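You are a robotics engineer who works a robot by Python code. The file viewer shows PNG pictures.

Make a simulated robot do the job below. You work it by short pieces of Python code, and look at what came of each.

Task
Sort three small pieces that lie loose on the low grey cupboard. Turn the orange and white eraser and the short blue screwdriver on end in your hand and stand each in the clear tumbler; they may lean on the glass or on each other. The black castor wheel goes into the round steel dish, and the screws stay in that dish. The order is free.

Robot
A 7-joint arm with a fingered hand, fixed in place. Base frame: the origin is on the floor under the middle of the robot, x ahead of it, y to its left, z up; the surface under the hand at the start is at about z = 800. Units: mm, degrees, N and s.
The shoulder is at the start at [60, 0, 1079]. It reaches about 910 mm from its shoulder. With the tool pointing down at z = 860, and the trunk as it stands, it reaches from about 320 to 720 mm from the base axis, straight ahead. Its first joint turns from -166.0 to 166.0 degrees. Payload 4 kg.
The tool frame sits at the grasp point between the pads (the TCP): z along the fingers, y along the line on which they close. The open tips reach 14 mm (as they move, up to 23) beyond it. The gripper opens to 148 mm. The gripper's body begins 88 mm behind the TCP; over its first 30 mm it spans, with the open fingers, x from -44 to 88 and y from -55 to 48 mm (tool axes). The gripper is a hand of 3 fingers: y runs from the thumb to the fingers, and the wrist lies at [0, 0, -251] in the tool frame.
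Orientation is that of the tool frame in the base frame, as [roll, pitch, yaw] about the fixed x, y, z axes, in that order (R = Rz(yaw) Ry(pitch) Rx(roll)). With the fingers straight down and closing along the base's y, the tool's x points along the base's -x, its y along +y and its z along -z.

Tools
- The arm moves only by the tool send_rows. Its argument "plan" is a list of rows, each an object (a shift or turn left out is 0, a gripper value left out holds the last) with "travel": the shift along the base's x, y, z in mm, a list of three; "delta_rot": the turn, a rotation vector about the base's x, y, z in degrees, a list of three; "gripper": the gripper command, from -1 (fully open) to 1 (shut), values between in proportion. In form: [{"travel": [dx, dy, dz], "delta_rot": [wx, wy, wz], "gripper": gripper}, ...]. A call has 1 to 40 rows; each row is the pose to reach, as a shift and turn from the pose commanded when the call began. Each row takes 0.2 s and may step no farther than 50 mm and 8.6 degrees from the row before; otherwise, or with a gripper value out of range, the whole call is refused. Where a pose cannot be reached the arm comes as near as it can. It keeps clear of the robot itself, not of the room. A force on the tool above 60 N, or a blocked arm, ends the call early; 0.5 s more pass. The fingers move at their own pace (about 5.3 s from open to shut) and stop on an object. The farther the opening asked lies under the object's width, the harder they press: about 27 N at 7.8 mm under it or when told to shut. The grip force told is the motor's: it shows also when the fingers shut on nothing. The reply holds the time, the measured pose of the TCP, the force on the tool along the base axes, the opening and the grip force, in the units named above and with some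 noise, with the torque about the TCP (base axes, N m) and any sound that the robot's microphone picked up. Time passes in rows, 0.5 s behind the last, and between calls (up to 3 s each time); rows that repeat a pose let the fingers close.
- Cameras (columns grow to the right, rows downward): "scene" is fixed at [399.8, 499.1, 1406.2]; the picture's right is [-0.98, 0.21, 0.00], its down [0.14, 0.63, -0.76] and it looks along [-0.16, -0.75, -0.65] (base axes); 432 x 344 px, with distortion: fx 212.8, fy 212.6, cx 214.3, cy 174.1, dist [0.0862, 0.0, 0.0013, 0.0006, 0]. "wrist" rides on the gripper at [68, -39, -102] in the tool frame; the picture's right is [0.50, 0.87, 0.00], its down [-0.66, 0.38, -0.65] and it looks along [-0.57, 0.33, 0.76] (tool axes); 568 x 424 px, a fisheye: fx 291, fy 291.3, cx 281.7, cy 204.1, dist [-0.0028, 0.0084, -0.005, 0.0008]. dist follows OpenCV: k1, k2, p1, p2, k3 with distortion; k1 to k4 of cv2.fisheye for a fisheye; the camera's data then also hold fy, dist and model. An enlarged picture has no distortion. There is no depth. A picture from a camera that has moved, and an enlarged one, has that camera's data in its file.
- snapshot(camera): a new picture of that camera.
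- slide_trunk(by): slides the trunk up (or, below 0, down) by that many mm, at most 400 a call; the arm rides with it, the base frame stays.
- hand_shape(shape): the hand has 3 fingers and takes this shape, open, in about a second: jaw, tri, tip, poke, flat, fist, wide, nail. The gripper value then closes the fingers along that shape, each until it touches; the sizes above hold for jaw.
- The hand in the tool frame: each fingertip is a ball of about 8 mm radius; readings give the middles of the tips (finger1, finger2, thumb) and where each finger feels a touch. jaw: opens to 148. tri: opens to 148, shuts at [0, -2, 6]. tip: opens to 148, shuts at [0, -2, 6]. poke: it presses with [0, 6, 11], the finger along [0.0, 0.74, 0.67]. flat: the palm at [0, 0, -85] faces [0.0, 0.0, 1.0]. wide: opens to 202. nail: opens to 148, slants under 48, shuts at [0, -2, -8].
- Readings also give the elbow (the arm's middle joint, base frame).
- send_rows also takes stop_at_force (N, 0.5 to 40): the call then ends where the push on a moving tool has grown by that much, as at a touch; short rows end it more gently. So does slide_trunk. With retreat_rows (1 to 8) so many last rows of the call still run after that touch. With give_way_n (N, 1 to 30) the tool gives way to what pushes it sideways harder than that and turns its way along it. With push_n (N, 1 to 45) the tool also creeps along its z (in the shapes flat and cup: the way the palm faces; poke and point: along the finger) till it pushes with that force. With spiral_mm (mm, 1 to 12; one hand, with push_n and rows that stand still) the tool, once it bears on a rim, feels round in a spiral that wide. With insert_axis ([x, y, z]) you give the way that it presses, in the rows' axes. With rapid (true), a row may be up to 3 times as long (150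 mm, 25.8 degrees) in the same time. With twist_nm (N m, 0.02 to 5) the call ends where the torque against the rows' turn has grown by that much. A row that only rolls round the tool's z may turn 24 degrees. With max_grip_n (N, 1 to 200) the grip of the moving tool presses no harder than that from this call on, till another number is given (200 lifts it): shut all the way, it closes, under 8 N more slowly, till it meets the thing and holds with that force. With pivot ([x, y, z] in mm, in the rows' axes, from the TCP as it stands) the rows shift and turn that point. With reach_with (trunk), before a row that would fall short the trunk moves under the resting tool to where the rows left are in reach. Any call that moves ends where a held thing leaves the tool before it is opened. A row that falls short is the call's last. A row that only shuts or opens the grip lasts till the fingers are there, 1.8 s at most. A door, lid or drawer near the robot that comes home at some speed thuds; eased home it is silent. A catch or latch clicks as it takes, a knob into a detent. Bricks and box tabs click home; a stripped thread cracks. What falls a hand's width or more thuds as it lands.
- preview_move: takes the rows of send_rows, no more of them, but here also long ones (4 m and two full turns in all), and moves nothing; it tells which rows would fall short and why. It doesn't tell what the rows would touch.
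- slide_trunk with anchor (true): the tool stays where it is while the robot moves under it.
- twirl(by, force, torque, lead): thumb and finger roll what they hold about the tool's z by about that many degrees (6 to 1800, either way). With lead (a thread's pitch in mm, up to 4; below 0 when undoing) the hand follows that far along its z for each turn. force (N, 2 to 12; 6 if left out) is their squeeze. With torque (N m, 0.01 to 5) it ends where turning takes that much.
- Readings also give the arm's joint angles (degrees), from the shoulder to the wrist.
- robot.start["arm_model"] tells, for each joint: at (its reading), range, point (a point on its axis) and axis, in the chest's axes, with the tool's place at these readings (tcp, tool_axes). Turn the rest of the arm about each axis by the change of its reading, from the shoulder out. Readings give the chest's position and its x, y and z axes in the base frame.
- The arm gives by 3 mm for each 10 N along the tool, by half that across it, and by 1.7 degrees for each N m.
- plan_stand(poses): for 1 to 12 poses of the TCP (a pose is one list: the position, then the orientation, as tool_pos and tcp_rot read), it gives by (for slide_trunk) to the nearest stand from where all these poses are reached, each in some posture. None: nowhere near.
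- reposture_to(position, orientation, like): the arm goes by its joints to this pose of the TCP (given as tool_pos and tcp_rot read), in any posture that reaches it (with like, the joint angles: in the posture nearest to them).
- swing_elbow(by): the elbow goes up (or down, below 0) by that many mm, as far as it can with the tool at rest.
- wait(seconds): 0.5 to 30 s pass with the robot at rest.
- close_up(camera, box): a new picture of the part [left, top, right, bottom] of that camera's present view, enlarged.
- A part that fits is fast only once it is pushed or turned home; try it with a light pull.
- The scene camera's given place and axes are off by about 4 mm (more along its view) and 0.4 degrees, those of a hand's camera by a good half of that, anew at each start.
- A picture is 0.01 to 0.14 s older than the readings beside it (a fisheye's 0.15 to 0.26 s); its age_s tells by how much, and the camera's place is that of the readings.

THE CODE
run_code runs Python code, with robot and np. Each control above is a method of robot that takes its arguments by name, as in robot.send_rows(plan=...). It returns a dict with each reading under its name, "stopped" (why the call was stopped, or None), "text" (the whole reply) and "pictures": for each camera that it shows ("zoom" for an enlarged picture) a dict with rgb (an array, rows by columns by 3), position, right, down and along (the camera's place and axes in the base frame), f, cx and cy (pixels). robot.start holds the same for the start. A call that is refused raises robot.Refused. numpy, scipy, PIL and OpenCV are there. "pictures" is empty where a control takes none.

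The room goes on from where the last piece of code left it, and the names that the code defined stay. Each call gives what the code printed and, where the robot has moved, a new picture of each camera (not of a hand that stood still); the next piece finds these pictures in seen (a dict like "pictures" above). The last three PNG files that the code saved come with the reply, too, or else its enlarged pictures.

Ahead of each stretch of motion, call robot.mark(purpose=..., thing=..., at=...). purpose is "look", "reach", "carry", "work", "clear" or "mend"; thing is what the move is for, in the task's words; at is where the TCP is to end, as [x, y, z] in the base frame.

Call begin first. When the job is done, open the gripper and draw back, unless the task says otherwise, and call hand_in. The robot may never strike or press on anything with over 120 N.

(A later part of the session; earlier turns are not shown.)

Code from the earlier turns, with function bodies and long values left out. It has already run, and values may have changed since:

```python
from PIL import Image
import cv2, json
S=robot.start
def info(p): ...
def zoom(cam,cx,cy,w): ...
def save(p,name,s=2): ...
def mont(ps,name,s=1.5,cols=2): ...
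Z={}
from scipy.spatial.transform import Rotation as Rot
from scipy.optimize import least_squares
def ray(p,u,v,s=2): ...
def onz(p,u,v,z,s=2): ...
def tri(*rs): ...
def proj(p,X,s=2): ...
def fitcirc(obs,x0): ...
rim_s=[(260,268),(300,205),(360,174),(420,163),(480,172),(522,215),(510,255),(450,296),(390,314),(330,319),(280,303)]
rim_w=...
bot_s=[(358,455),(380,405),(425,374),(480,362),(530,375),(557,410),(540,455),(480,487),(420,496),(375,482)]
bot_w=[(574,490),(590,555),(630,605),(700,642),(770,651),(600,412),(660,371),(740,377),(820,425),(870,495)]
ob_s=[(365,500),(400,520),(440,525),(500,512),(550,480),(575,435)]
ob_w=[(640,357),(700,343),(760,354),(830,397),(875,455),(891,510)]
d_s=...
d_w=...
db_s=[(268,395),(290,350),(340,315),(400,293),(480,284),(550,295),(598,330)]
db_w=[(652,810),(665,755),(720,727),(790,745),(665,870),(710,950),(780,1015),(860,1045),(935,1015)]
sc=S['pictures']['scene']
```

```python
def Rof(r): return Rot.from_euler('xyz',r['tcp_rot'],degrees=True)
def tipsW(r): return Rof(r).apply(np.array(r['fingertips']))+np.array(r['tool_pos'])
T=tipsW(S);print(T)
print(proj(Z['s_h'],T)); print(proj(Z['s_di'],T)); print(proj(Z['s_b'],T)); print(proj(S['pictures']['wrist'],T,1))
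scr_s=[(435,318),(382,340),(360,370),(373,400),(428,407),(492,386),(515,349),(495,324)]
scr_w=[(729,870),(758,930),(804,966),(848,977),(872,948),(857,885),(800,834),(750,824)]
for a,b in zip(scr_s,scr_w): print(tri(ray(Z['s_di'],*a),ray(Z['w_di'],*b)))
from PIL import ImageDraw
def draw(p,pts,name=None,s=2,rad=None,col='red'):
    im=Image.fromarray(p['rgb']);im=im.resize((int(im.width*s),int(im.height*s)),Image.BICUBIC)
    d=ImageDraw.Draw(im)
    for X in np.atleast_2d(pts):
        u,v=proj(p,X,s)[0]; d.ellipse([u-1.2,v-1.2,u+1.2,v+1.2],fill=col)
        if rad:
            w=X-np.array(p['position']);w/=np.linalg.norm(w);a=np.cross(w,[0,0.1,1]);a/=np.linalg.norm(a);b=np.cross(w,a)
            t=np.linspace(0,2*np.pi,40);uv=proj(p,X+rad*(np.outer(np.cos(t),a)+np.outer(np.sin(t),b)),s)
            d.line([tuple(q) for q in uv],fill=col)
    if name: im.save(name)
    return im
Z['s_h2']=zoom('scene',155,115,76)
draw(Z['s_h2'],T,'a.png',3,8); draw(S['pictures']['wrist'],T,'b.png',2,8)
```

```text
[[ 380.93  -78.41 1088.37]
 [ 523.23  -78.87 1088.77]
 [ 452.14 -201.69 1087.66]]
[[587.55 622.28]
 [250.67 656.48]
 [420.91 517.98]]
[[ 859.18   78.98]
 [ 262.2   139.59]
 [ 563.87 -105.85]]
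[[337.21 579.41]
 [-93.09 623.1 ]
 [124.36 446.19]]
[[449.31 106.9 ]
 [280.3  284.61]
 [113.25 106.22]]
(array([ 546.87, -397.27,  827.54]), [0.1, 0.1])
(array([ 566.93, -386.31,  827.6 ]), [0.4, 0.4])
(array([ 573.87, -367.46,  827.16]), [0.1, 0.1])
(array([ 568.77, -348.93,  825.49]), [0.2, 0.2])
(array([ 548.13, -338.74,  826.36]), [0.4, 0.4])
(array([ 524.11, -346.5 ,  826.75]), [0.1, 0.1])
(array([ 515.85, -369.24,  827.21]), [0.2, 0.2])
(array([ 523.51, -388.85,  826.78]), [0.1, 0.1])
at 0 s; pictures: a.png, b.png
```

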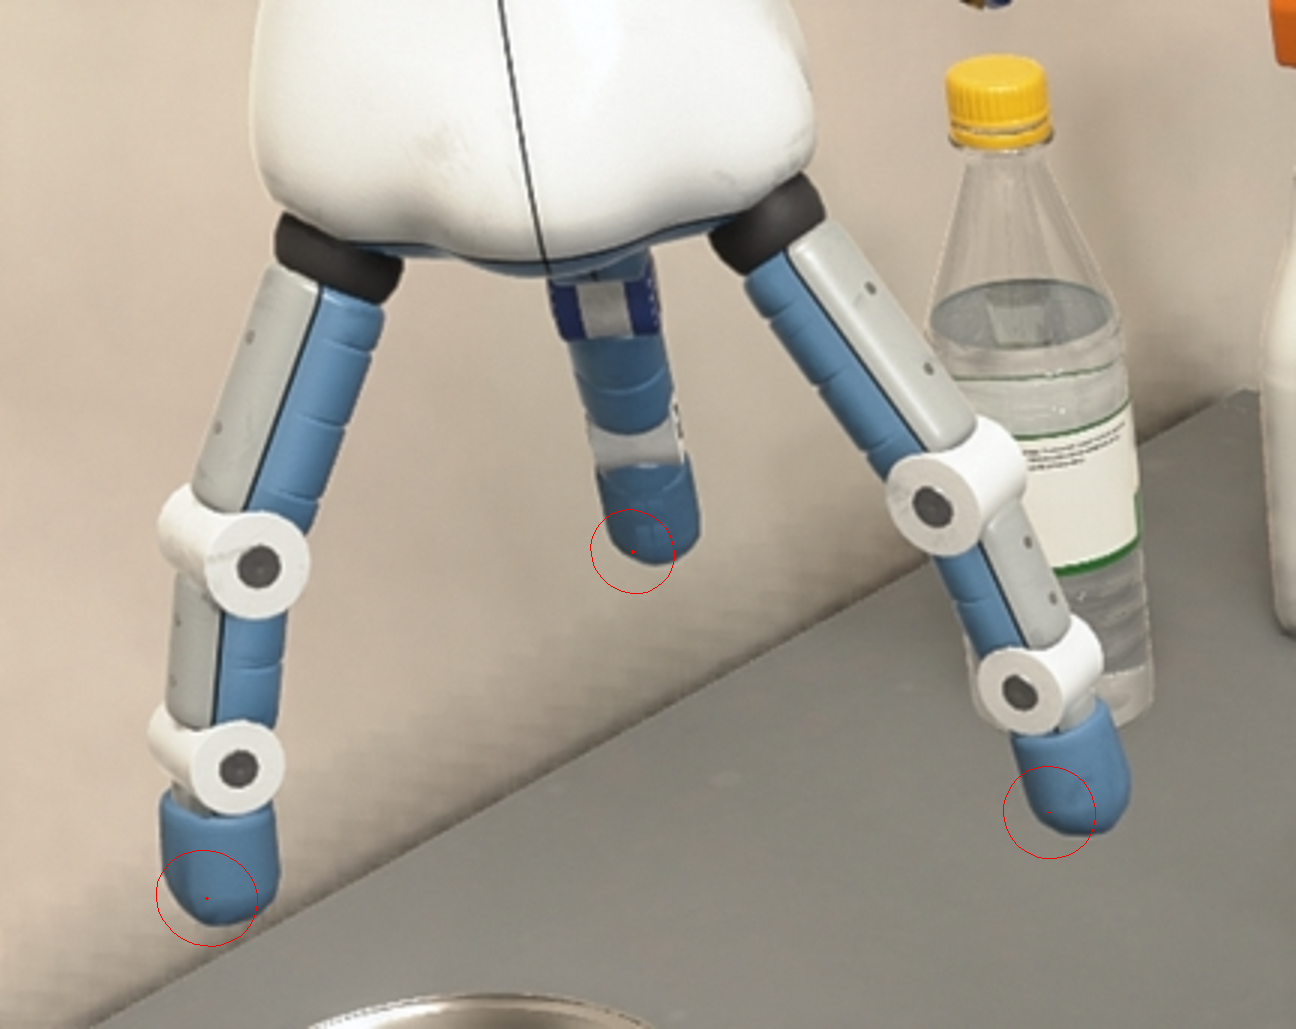

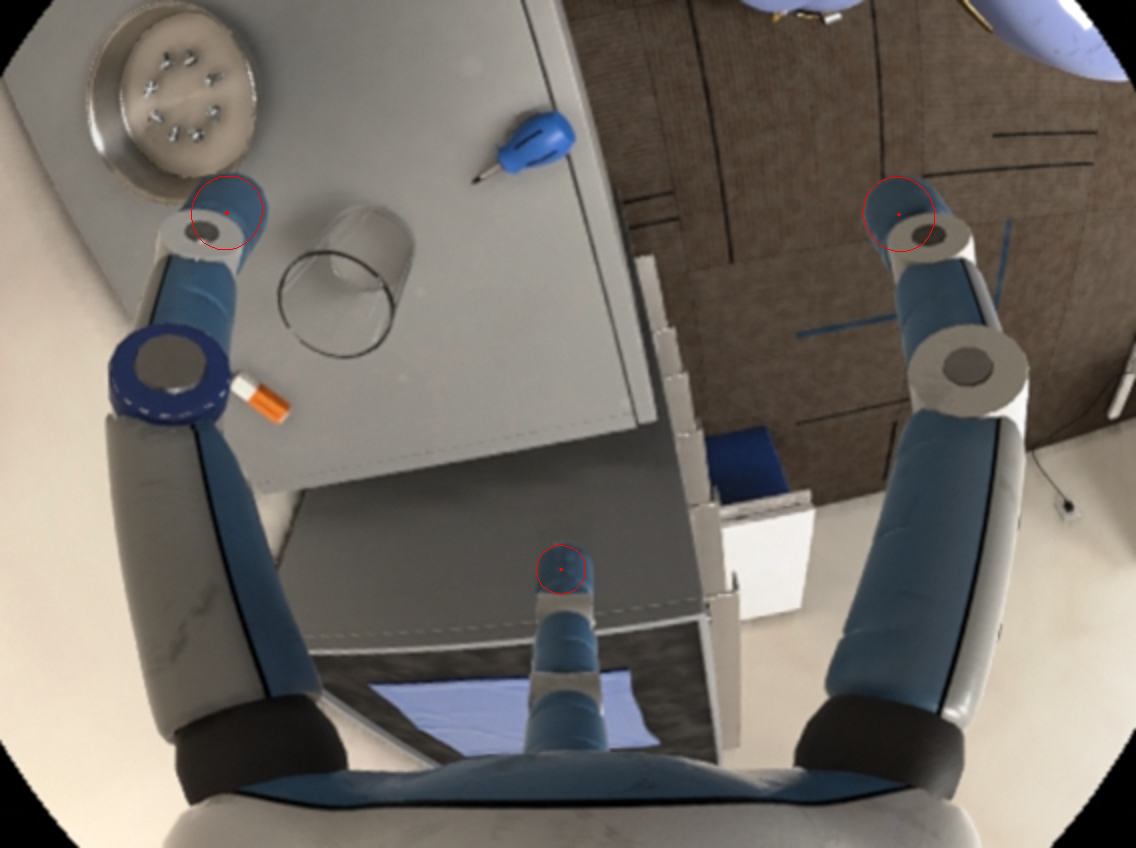

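```python
for k in Z:
    Z[k]['cam']='scene' if k[0]=='s' else 'wrist'
S['pictures']['wrist']['cam']='wrist';S['pictures']['scene']['cam']='scene'
CAL={'scene':np.zeros(6),'wrist':np.zeros(6)}
def cor(p,cal=None):
    c=(cal or CAL)[p['cam']]
    A=np.stack([p['right'],p['down'],p['along']],1)
    q=dict(p); q['position']=np.array(p['position'])+A@c[:3]
    B=A@Rot.from_rotvec(c[3:],degrees=True).as_matrix()
    q['right'],q['down'],q['along']=B.T
    return q
M=[[('s_sd',277,352),('w_sd',302,819)],[('s_sd',561,358),('w_sd',815,469)],[('s_sd',304,352),('w_sd',352,784)],
[('s_er',474,317),('w_er',608,550)],[('s_er',391,309),('w_er',555,606)],[('s_er',385,420),('w_er',781,659)],[('s_er',299,411),('w_er',729,710)],
[('s_er',490,348),('w_er',630,516)],[('s_er',401,454),('w_er',803,623)],
[('s_cw',394,329),('w_di',806,116)],[('s_cw',463,340),('w_di',847,27)],[('s_cw',435,364),('w_di',883,130)],[('s_cw',499,393),('w_di',936,70)]]
M+=[[('s_di',*a),('w_di',*b)] for a,b in zip(scr_s,scr_w)]
Z['w0']=S['pictures']['wrist']
KN=[('s_h2',220*2/3,876*2/3,T[1]),('s_h2',1078*2/3,786*2/3,T[0]),('s_h2',653*2/3,520*2/3,T[2]),('w0',231,211,T[2]),('w0',565,568,T[1]),('w0',903,212,T[0])]
def ba():
    def res(x):
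        cal={'scene':x[:6],'wrist':x[6:12]}
        r=list(x[:6]/[3,3,5,.3,.3,.3])+list(x[6:12]/[2,2,2.5,.2,.2,.2])
        for m in M:
            rs=[ray(cor(Z[k],cal),u,v) for k,u,v in m];X,_=tri(*rs)
            for o,d in rs: r+=list(np.cross(X-o,d)/0.5)
        for k,u,v,X in KN:
            o,d=ray(cor(Z[k],cal),u,v); r+=list(np.cross(X-o,d)/1.0)
        return r
    s=least_squares(res,np.zeros(12));CAL['scene']=s.x[:6];CAL['wrist']=s.x[6:];print(CAL,s.cost)
    for m in M: print(m[0],tri(*[ray(cor(Z[k]),u,v) for k,u,v in m]))
ba()
print('rim',fitcirc([(cor(Z['s_gl']),rim_s),(cor(Z['w_gl']),rim_w)],[600,-200,890,40]))
print('inner bottom',fitcirc([(cor(Z['s_gl']),bot_s),(cor(Z['w_gl']),bot_w)],[600,-200,815,35]))
print('outer bottom',fitcirc([(cor(Z['s_gl']),ob_s),(cor(Z['w_gl']),ob_w)],[600,-200,805,35]))
print('dish rim',fitcirc([(cor(Z['s_di']),d_s),(cor(Z['w_di']),d_w)],[550,-350,835,60]))
print('dish bottom',fitcirc([(cor(Z['s_di']),db_s),(cor(Z['w_di']),db_w)],[550,-350,805,50]))
```

```text
{'scene': array([-3.68,  0.93,  4.79, -0.23, -0.11, -0.03]), 'wrist': array([-1.01,  0.31,  0.  , -0.06,  0.01, -0.06])} 9.175456065944353
('s_sd', 277, 352) (array([ 531.23, -148.  ,  801.45]), [0.3, 0.3])
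('s_sd', 561, 358) (array([ 460.54, -113.97,  817.59]), [0.1, 0.1])
('s_sd', 304, 352) (array([ 523.89, -144.43,  803.28]), [0.1, 0.1])
('s_er', 474, 317) (array([ 797.17, -252.27,  810.39]), [0.1, 0.1])
('s_er', 391, 309) (array([ 817.78, -259.03,  810.8 ]), [0.2, 0.2])
('s_er', 385, 420) (array([ 809.15, -216.67,  810.64]), [0.3, 0.3])
('s_er', 299, 411) (array([ 829.48, -223.18,  811.18]), [0.4, 0.4])
('s_er', 490, 348) (array([ 797.55, -252.64,  799.42]), [0.1, 0.1])
('s_er', 401, 454) (array([ 809.83, -216.66,  798.94]), [0.0, 0.0])
('s_cw', 394, 329) (array([ 332.93, -376.88,  813.86]), [0.0, 0.0])
('s_cw', 463, 340) (array([ 312.96, -367.23,  813.38]), [0.1, 0.1])
('s_cw', 435, 364) (array([ 323.26, -357.98,  812.18]), [0.3, 0.3])
('s_cw', 499, 393) (array([ 305.07, -348.66,  805.33]), [0.2, 0.2])
('s_di', 435, 318) (array([ 553.65, -405.67,  815.94]), [0.1, 0.1])
('s_di', 382, 340) (array([ 573.84, -393.83,  816.68]), [0.6, 0.6])
('s_di', 360, 370) (array([ 580.63, -374.03,  816.86]), [0.0, 0.0])
('s_di', 373, 400) (array([ 575.27, -354.79,  815.59]), [0.2, 0.2])
('s_di', 428, 407) (array([ 554.29, -344.44,  816.44]), [0.2, 0.2])
('s_di', 492, 386) (array([ 530.01, -352.76,  816.32]), [0.5, 0.5])
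('s_di', 515, 349) (array([ 521.86, -376.66,  816.  ]), [0.3, 0.3])
('s_di', 495, 324) (array([ 529.83, -397.16,  815.06]), [0.5, 0.5])
rim (array([ 611.82, -195.43,  891.51,   39.02]), np.float64(0.4289418070039348))
inner bottom (array([ 612.53, -195.45,  809.88,   32.83]), np.float64(0.7512899518862742))
outer bottom (array([ 612.94, -196.02,  798.24,   34.74]), np.float64(0.3343490080935152))
dish rim (array([ 552.74, -374.6 ,  839.61,   75.17]), np.float64(0.8374525786973588))
dish bottom (array([ 554.03, -376.01,  809.09,   64.02]), np.float64(0.6936168505725466))
at 0 s; pictures: none, as the robot has not moved
```

```python
from scipy.spatial.transform import Slerp
DOWN=Rot.from_matrix(np.diag([-1.,1,-1]))
def Rz(a): return Rot.from_euler('z',a,degrees=True)
def RV(ax,a): ax=np.array(ax,float); return Rot.from_rotvec(ax/np.linalg.norm(ax)*a,degrees=True)
def G(op): return float(np.clip(1-op/74.,-1,1))
CMD=dict(p=np.array([452.1,-119.9,1094.4]),R=DOWN,g=-1.0)
LAST=S
def mkrows(poses):
    rows=[]
    for p,R,g in poses:
        r=dict(travel=[float(v) for v in (np.array(p)-CMD['p'])],delta_rot=[float(v) for v in (R*CMD['R'].inv()).as_rotvec(degrees=True)])
        if g is not None: r['gripper']=float(g)
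        rows.append(r)
    return rows
def path(wps,v=40,w=8,g=None,blend=0.25,ease=True,start=None):
    # wps: list of (p,R); corners are rounded; returns poses spaced by <= v mm and <= w degrees
    st=start or (CMD['p'],CMD['R'])
    P=[np.array(st[0],float)]+[np.array(a[0],float) for a in wps];Rs=[st[1]]+[a[1] for a in wps]
    L=[max(np.linalg.norm(P[i+1]-P[i])/v,np.degrees((Rs[i+1]*Rs[i].inv()).magnitude())/w,1e-3) for i in range(len(P)-1)]
    t=np.r_[0,np.cumsum(L)];sl=Slerp(t,Rot.concatenate(Rs));P=np.array(P)
    def lin(s): s=min(max(s,0),t[-1]); return np.array([np.interp(s,t,P[:,k]) for k in range(3)]),sl(s)
    def at(s):
        for i in range(1,len(t)-1):
            b=min(L[i-1],L[i])*blend*2
            if b>0 and abs(s-t[i])<b:
                u=(s-t[i]+b)/(2*b);a0,a1,a2=lin(t[i]-b),lin(t[i]),lin(t[i]+b)
                ws=[(1-u)**2,2*u*(1-u),u*u]
                rv=ws[0]*(a0[1]*a1[1].inv()).as_rotvec()+ws[2]*(a2[1]*a1[1].inv()).as_rotvec()
                return ws[0]*a0[0]+ws[1]*a1[0]+ws[2]*a2[0],Rot.from_rotvec(rv)*a1[1]
        return lin(s)
    n=max(1,int(np.ceil(t[-1]+(1.2 if ease else 0)-1e-6)))
    wts=np.ones(n)
    if ease and n>=3: wts[0]=0.45;wts[-1]=0.35
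    ss=np.cumsum(wts)/wts.sum()*t[-1]
    return [(*at(s),g) for s in ss]
def send(poses,quiet=False,**kw):
    global LAST
    r=robot.send_rows(plan=mkrows(poses),**kw);LAST=r
    if r['stopped'] or 'push_n' in kw or 'give_way_n' in kw:
        CMD['p']=np.array(r['tool_pos'],float)
        Rm=Rof(r); CMD['R']=poses[-1][1] if np.degrees((Rm*poses[-1][1].inv()).magnitude())<0.6 else Rm
    else: CMD['p']=np.array(poses[-1][0],float);CMD['R']=poses[-1][1]
    if not quiet: print(r['text'])
    print('stopped:',r['stopped'],'| cmd',CMD['p'],'err',np.array(r['tool_pos'])-CMD['p'],(Rof(r)*CMD['R'].inv()).as_rotvec(degrees=True))
    return r
def prev(poses):
    r=robot.preview_move(plan=mkrows(poses));print(r['text']);return r
def zat(cam,X,w,full=None):
    p=full or robot.snapshot(camera=cam)['pictures'][cam]
    u,v=proj(p,X,1)[0]
    W,H=(432,344) if cam=='scene' else (568,424)
    h=w*H/W
    u=np.clip(u,w/2,W-w/2);v=np.clip(v,h/2,H-h/2)
    q=zoom(cam,u,v,w);q['cam']=cam;return q
print(onz(cor(Z['s_cw']),394,329,818),onz(cor(Z['w_di']),806,116,818))
Rc=Rz(-75)*DOWN
ps=path([((333,-373,875),Rc)],g=G(50))
print(len(ps));r=prev(ps)
```

```text
[ 333.41 -370.75  818.  ] [ 333.5  -374.51  818.  ]
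11
every row is in reach
fingertips at the last pose, as now bent (base frame): [[354.0, -294.0, 869.0], [391.0, -431.0, 869.0], [254.0, -394.0, 869.0]]
at 0 s; pictures: scene, wrist
```

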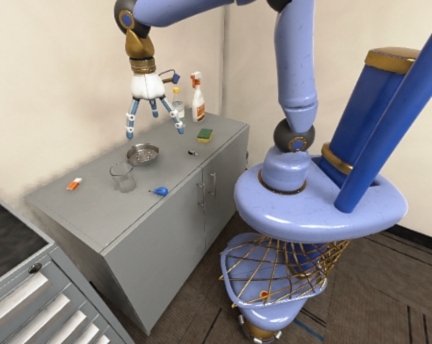

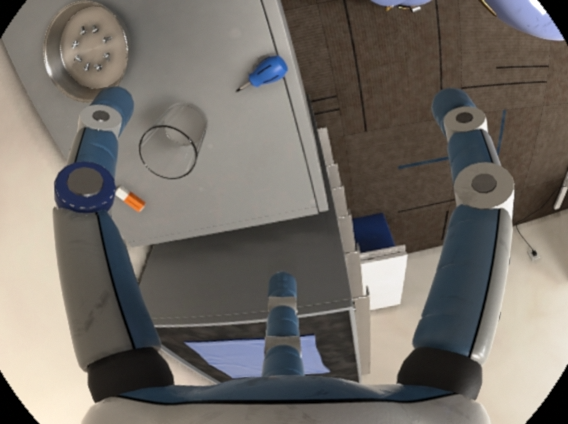

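```python
robot.mark(purpose='reach',thing='black castor wheel',at=[333,-373,816])
r=send(path([((333,-373,875),Rc)],v=26,g=G(50)))
Z['w_cw2']=zat('wrist',[325,-366,810],140)
Z['s_h3']=zat('scene',[333,-373,890],72)
draw(cor(Z['w_cw2']),[[333,-373,818]],'a.png',2)
draw(cor(Z['s_h3']),tipsW(r),'b.png',3,8)
```

```text
clock: 3.5
tool_pos: [333.4, -373.8, 875.7]
tcp_rot: [-179.9, -0.3, 105.1]
ft_force: [-0.2, -1.0, -0.2]
moment: [0.05, -0.01, -0.01]
opening: 49.3
grip_force: 0.1
shape: jaw
fingertips: [[27.6, 16.5, 6.7], [-28.1, 16.1, 5.8], [0.4, -34.6, 5.9]]
joint angles: [39.1, 35.1, -19.2, 103.5, 15.8, 44.4, -81.5]
elbow: [226.0, -147.1, 1334.5]
joints allow a turn about the tool's z of: [290.0, -150.0]
trunk travel left (down, up): [-514.0, 76.0]
chest position: [-0.6, -0.1, 1079.5]
chest axes: [[1.0, 0.0, 0.0], [0.0, 1.0, 0.0001], [0.0, -0.0001, 1.0]]
stopped: None | cmd [ 333. -373.  875.] err [ 0.4 -0.8  0.7] [0.26 0.17 0.1 ]
at 4 s; pictures: scene, wrist, a.png, b.png
```

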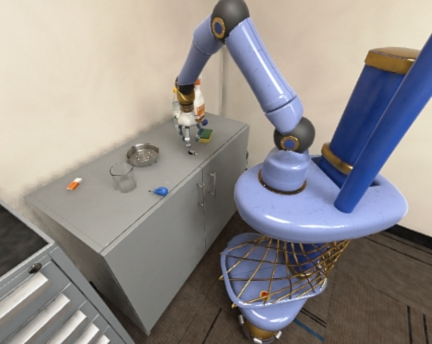

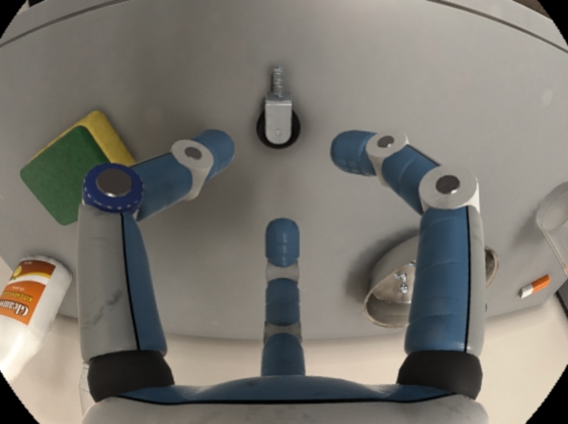

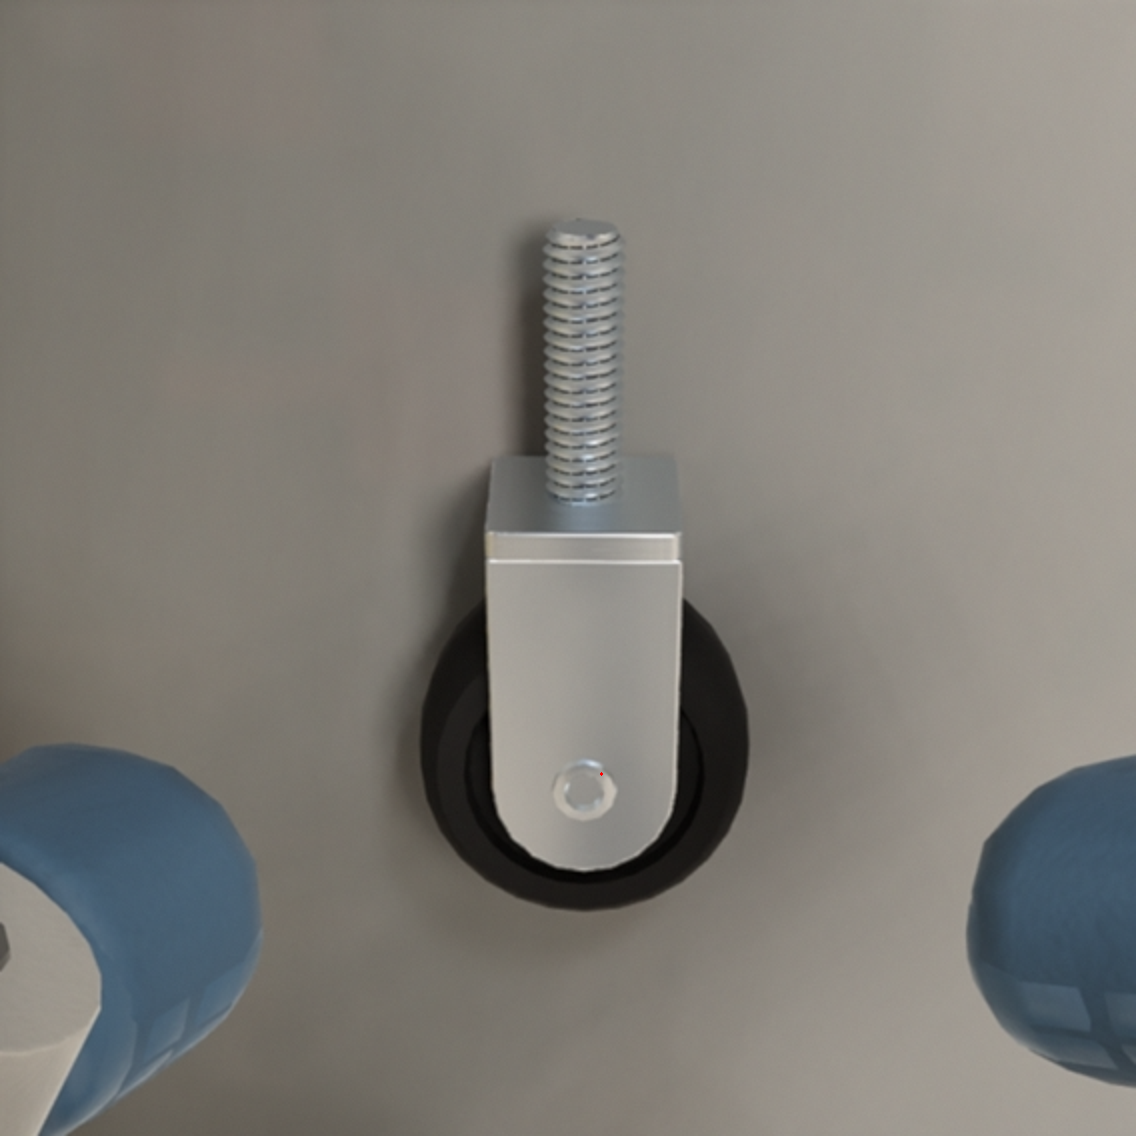

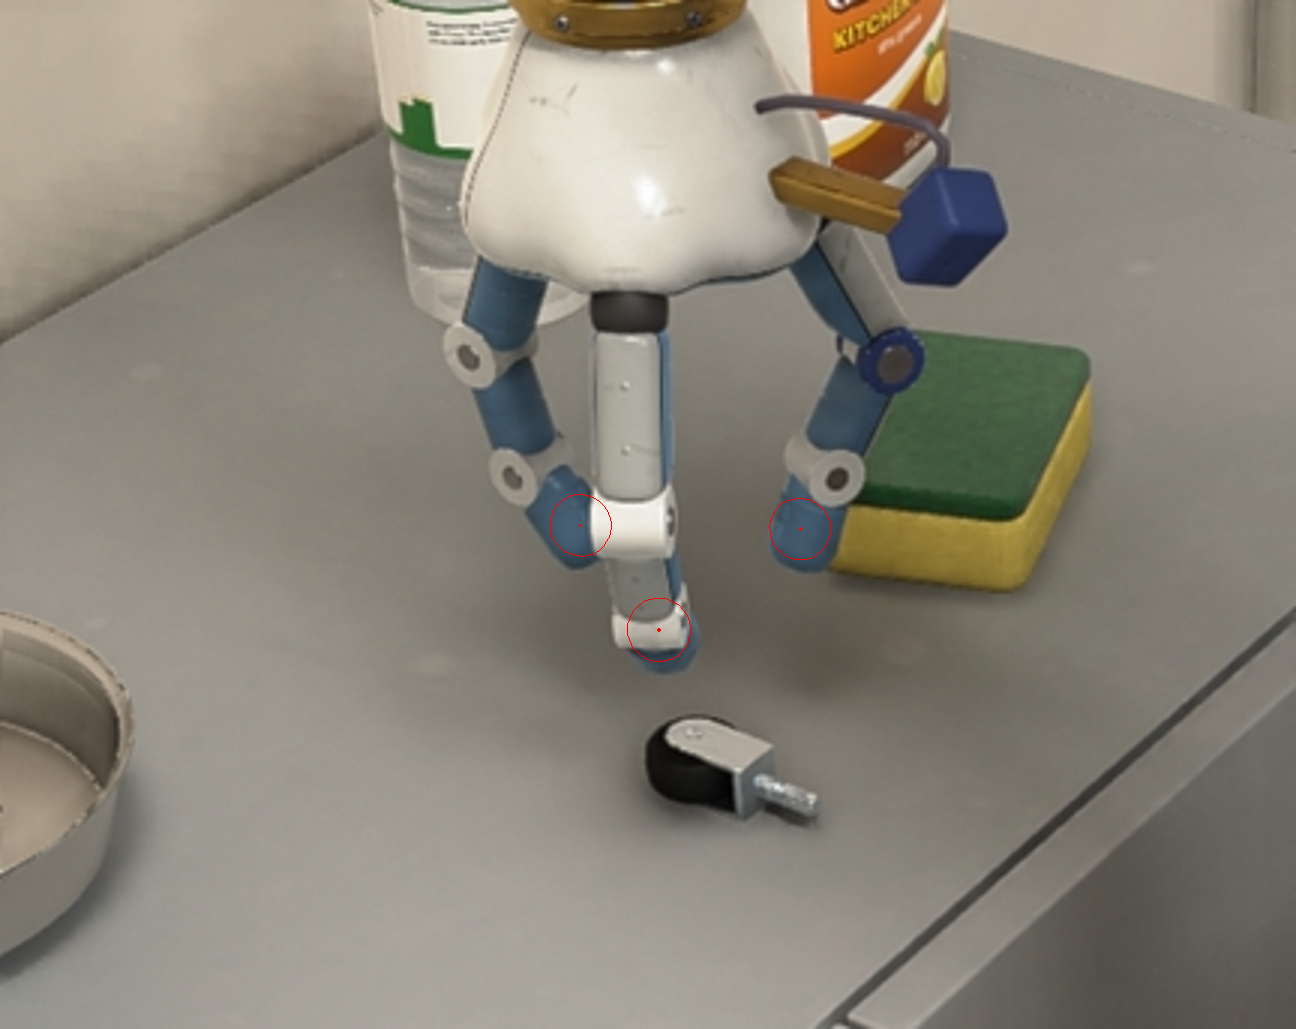

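```python
Z['w1']=seen['wrist'];Z['w1']['cam']='wrist';R1=LAST
M[9].append(('w_cw2',585,790));M[10].append(('w_cw2',486,533));M[11].append(('w_cw2',681,533));M[12].append(('w_cw2',585,230))
for m in M[9:13]: print(tri(*[ray(cor(Z[k]),u,v) for k,u,v in m]),tri(*[ray(cor(Z[k]),u,v) for k,u,v in m[1:]]))
Z['w_er2']=zat('wrist',[810,-245,805],96)
Z['w_di2']=zat('wrist',[550,-375,820],140)
save(Z['w_er2'],'a.png');save(Z['w_di2'],'b.png')
p=cor(Z['w_cw2'])
print(onz(p,420,740,808),onz(p,750,740,808),onz(p,492,457,800),onz(p,676,456,800),onz(p,486,533,817),onz(p,681,533,817))
```

```text
(array([ 333.37, -375.83,  815.15]), [0.6, 0.4, 0.6]) (array([ 333.38, -375.26,  816.89]), [0.1, 0.1])
(array([ 313.34, -366.36,  814.37]), [0.4, 0.4, 0.4]) (array([ 313.39, -365.78,  816.11]), [0.0, 0.0])
(array([ 323.86, -356.03,  814.26]), [0.8, 0.7, 0.7]) (array([ 324.05, -355.53,  816.28]), [0.3, 0.3])
(array([ 305.36, -347.46,  806.51]), [0.3, 0.6, 0.4]) (array([ 305.36, -346.99,  808.36]), [0.3, 0.3])
[ 323.29 -385.24  808.  ] [ 343.27 -365.31  808.  ] [ 313.13 -365.75  800.  ] [ 323.74 -355.04  800.  ] [ 313.21 -365.54  817.  ] [ 323.67 -355.1   817.  ]
at 4 s; pictures: a.png, b.png
```

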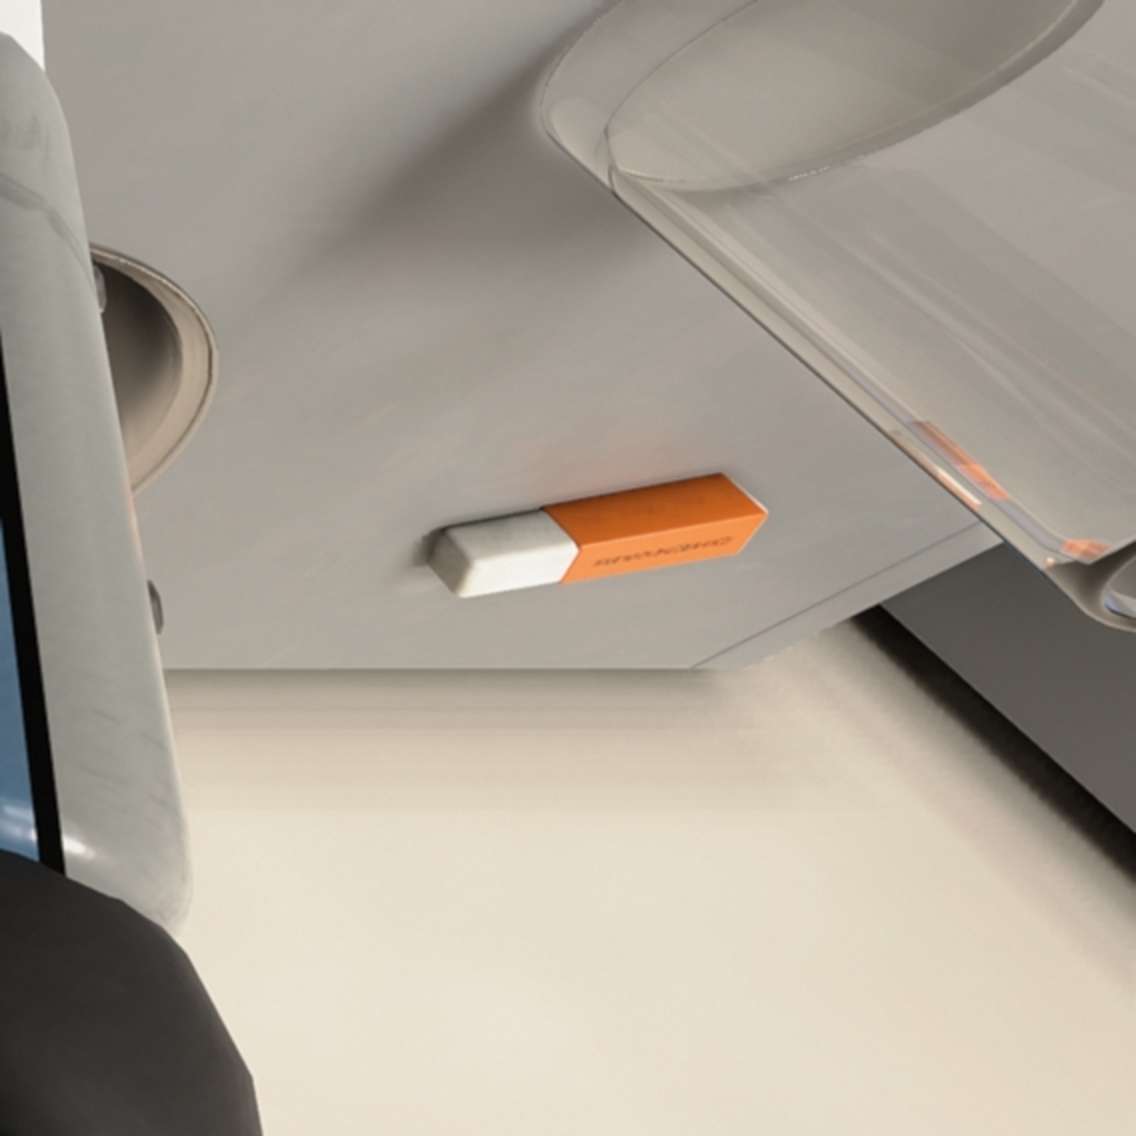

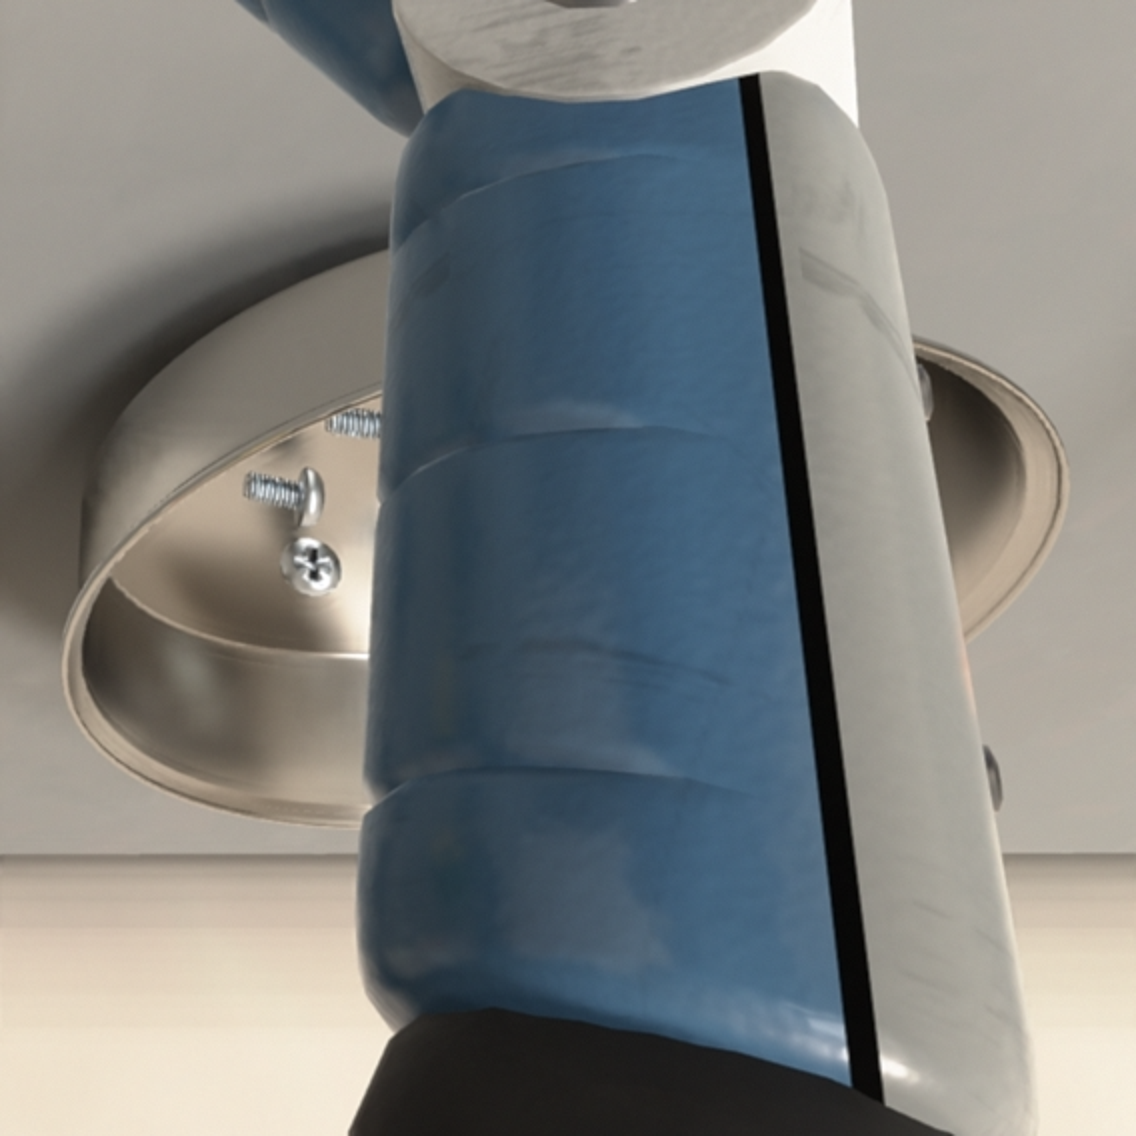

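```python
M[3].append(('w_er2',581,547));M[4].append(('w_er2',561,583));M[5].append(('w_er2',767,514));M[6].append(('w_er2',739,553));M[7].append(('w_er2',542,508));M[8].append(('w_er2',722,474))
ps=path([((333,-374.7,816),Rc)],v=18,g=G(42))
ps+=[(ps[-1][0],Rc,G(18))]
r=send(ps,max_grip_n=9)
Z['w_cw3']=zat('wrist',[330,-372,810],200)
Z['s_h4']=zat('scene',[333,-373,850],72)
draw(cor(Z['w_cw3']),tipsW(r),'a.png',2,8)
draw(cor(Z['s_h4']),tipsW(r),'b.png',3,8)
```

```text
clock: 6.0
tool_pos: [332.8, -376.3, 815.9]
tcp_rot: [-179.8, -0.3, 105.2]
ft_force: [0.2, 0.4, 0.8]
moment: [-0.01, -0.02, 0.0]
opening: 24.9
grip_force: 8.7
shape: jaw
fingertips: [[17.1, 10.0, 5.3], [-17.2, 9.9, 5.8], [-0.1, -18.7, 5.0]]
touch: [[12.7, 6.7, 4.8], [-12.0, 6.6, 6.2], [0.4, -14.4, 4.6]]
joint angles: [41.6, 42.1, -16.2, 103.7, 18.1, 37.1, -83.6]
elbow: [243.0, -175.5, 1304.4]
joints allow a turn about the tool's z of: [290.0, -150.0]
trunk travel left (down, up): [-514.0, 76.0]
chest position: [-0.6, 0.0, 1079.5]
chest axes: [[1.0, 0.0, 0.0], [0.0, 1.0, 0.0], [0.0, 0.0, 1.0]]
stopped: None | cmd [ 333.  -374.7  816. ] err [-0.2 -1.6 -0.1] [0.24 0.27 0.2 ]
at 6 s; pictures: scene, wrist, a.png, b.png
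```

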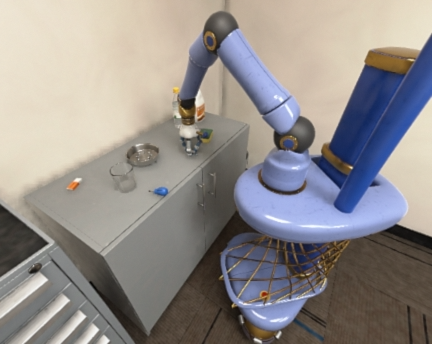

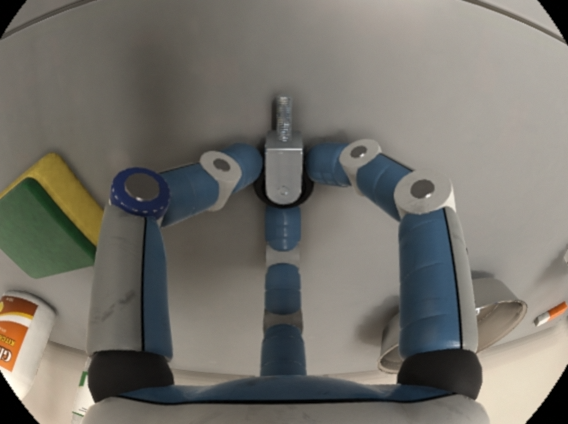

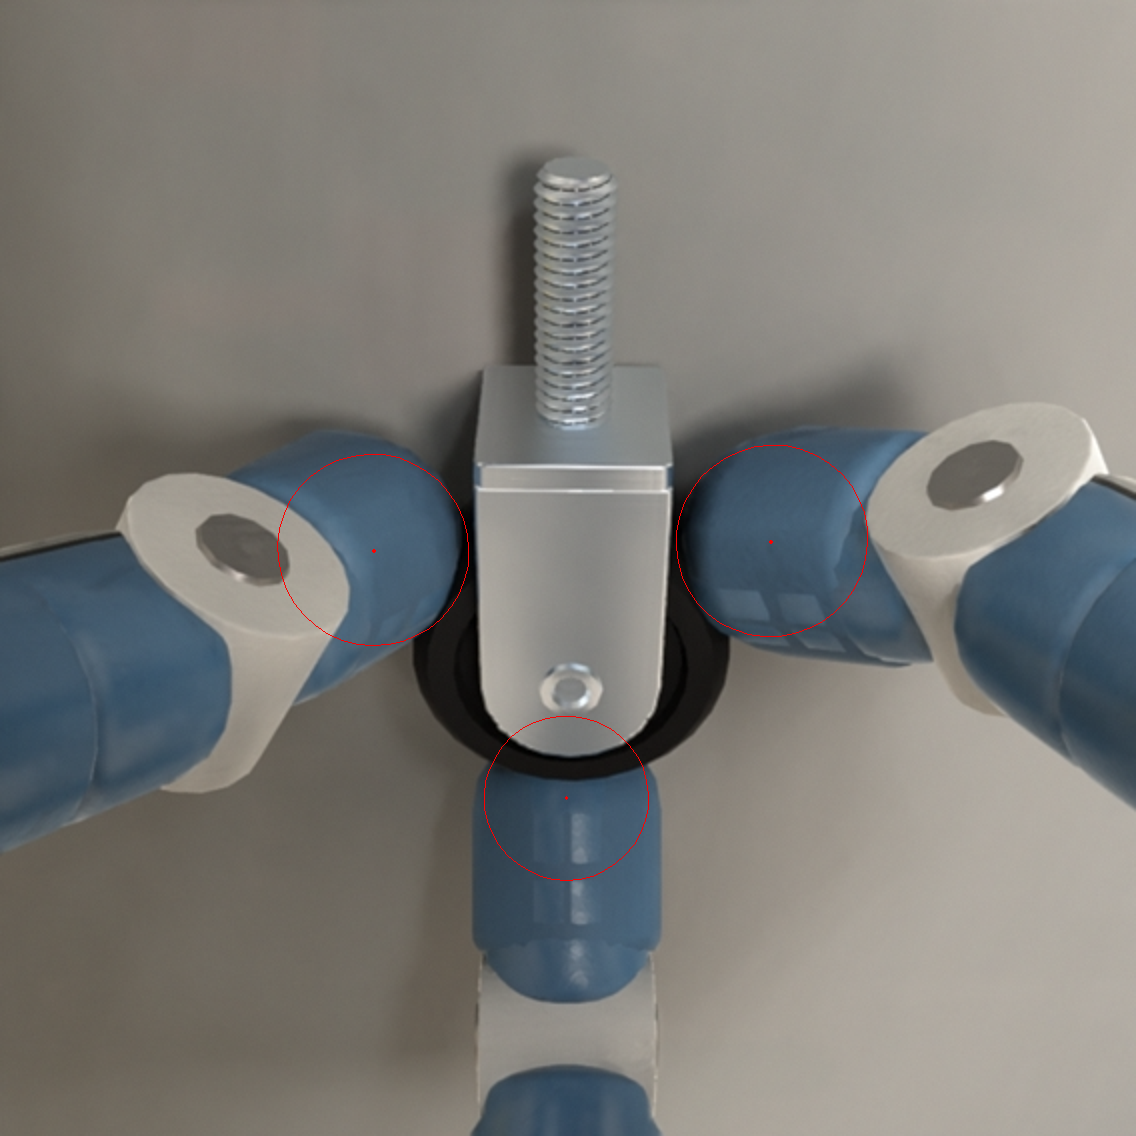

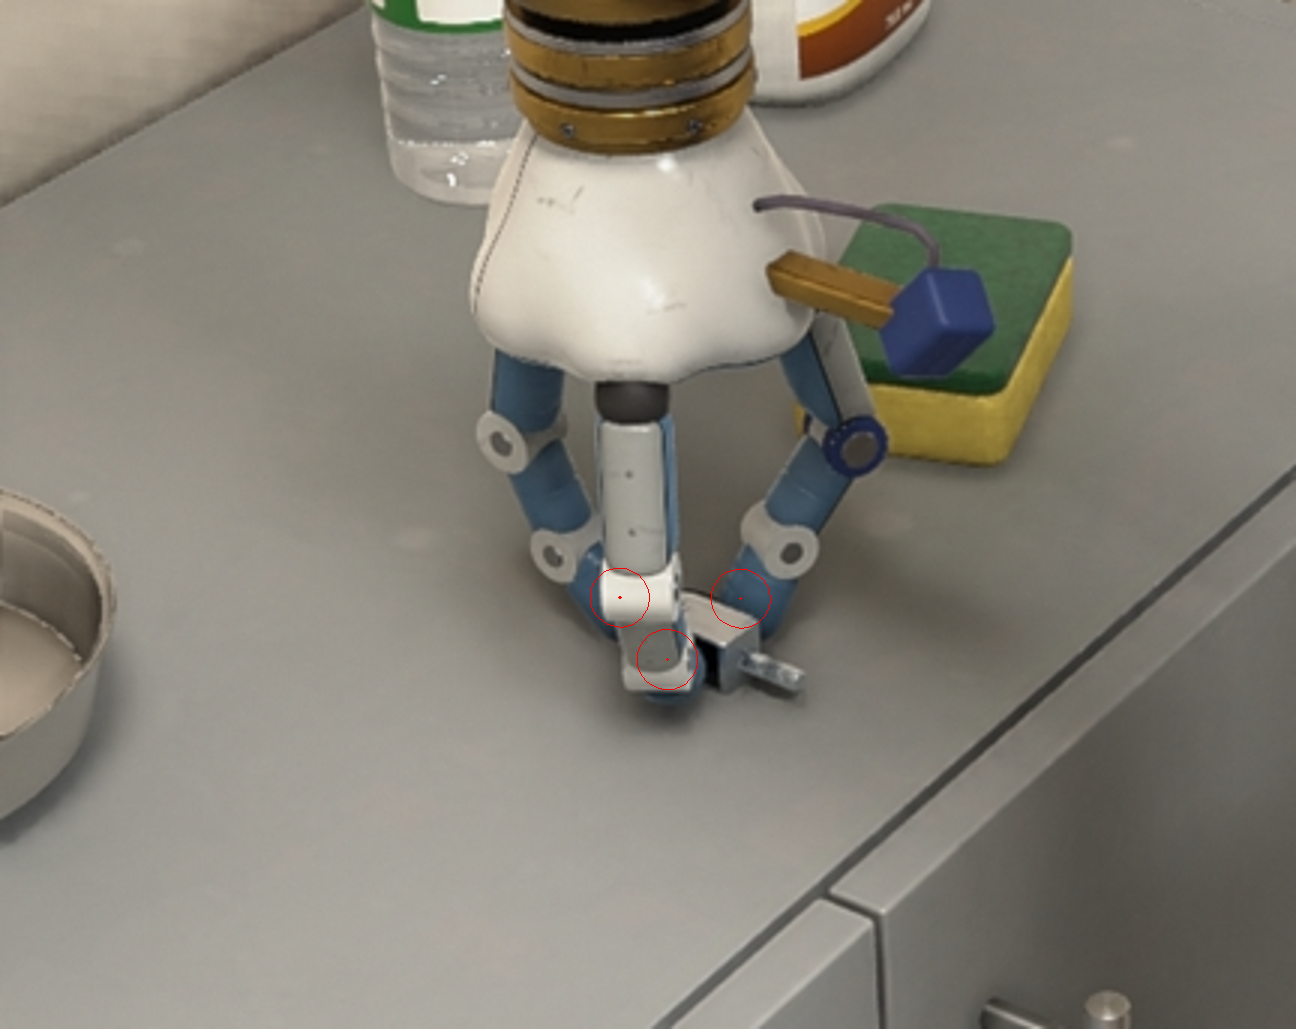

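```python
Z['w2']=seen['wrist'];Z['w2']['cam']='wrist';R2=LAST
robot.mark(purpose='carry',thing='black castor wheel',at=[551,-375,828])
Rd=Rz(-100)*DOWN
r=send(path([((335,-375,885),Rc),((540,-375,895),Rd),((551,-375,866),Rd)],v=30))
Z['w_di3']=zat('wrist',[551,-375,820],240)
Z['s_h5']=zat('scene',[551,-375,860],72)
save(Z['w_di3'],'a.png',2)
draw(cor(Z['s_h5']),tipsW(r),'b.png',3,8)
```

```text
clock: 8.8
tool_pos: [551.2, -377.0, 866.7]
tcp_rot: [180.0, -0.3, 79.9]
ft_force: [0.4, -0.5, -0.9]
moment: [0.0, 0.0, -0.01]
opening: 24.3
grip_force: 9.5
shape: jaw
fingertips: [[17.2, 9.8, 6.4], [-17.2, 9.9, 5.8], [-0.1, -18.7, 5.0]]
touch: [[12.3, 7.6, 4.9], [-12.2, 6.7, 5.8], [-0.1, -14.2, 5.2]]
joint angles: [27.6, 61.6, -22.5, 54.4, 21.6, 67.5, -37.3]
elbow: [331.2, -155.7, 1208.7]
joints allow a turn about the tool's z of: [220.0, -150.0]
trunk travel left (down, up): [-514.0, 76.0]
chest position: [-0.4, -0.1, 1079.4]
chest axes: [[1.0, 0.0, -0.0002], [0.0, 1.0, 0.0001], [0.0002, -0.0001, 1.0]]
stopped: None | cmd [ 551. -375.  866.] err [ 0.2 -2.   0.7] [ 0.3  -0.05 -0.1 ]
at 9 s; pictures: scene, wrist, a.png, b.png
```

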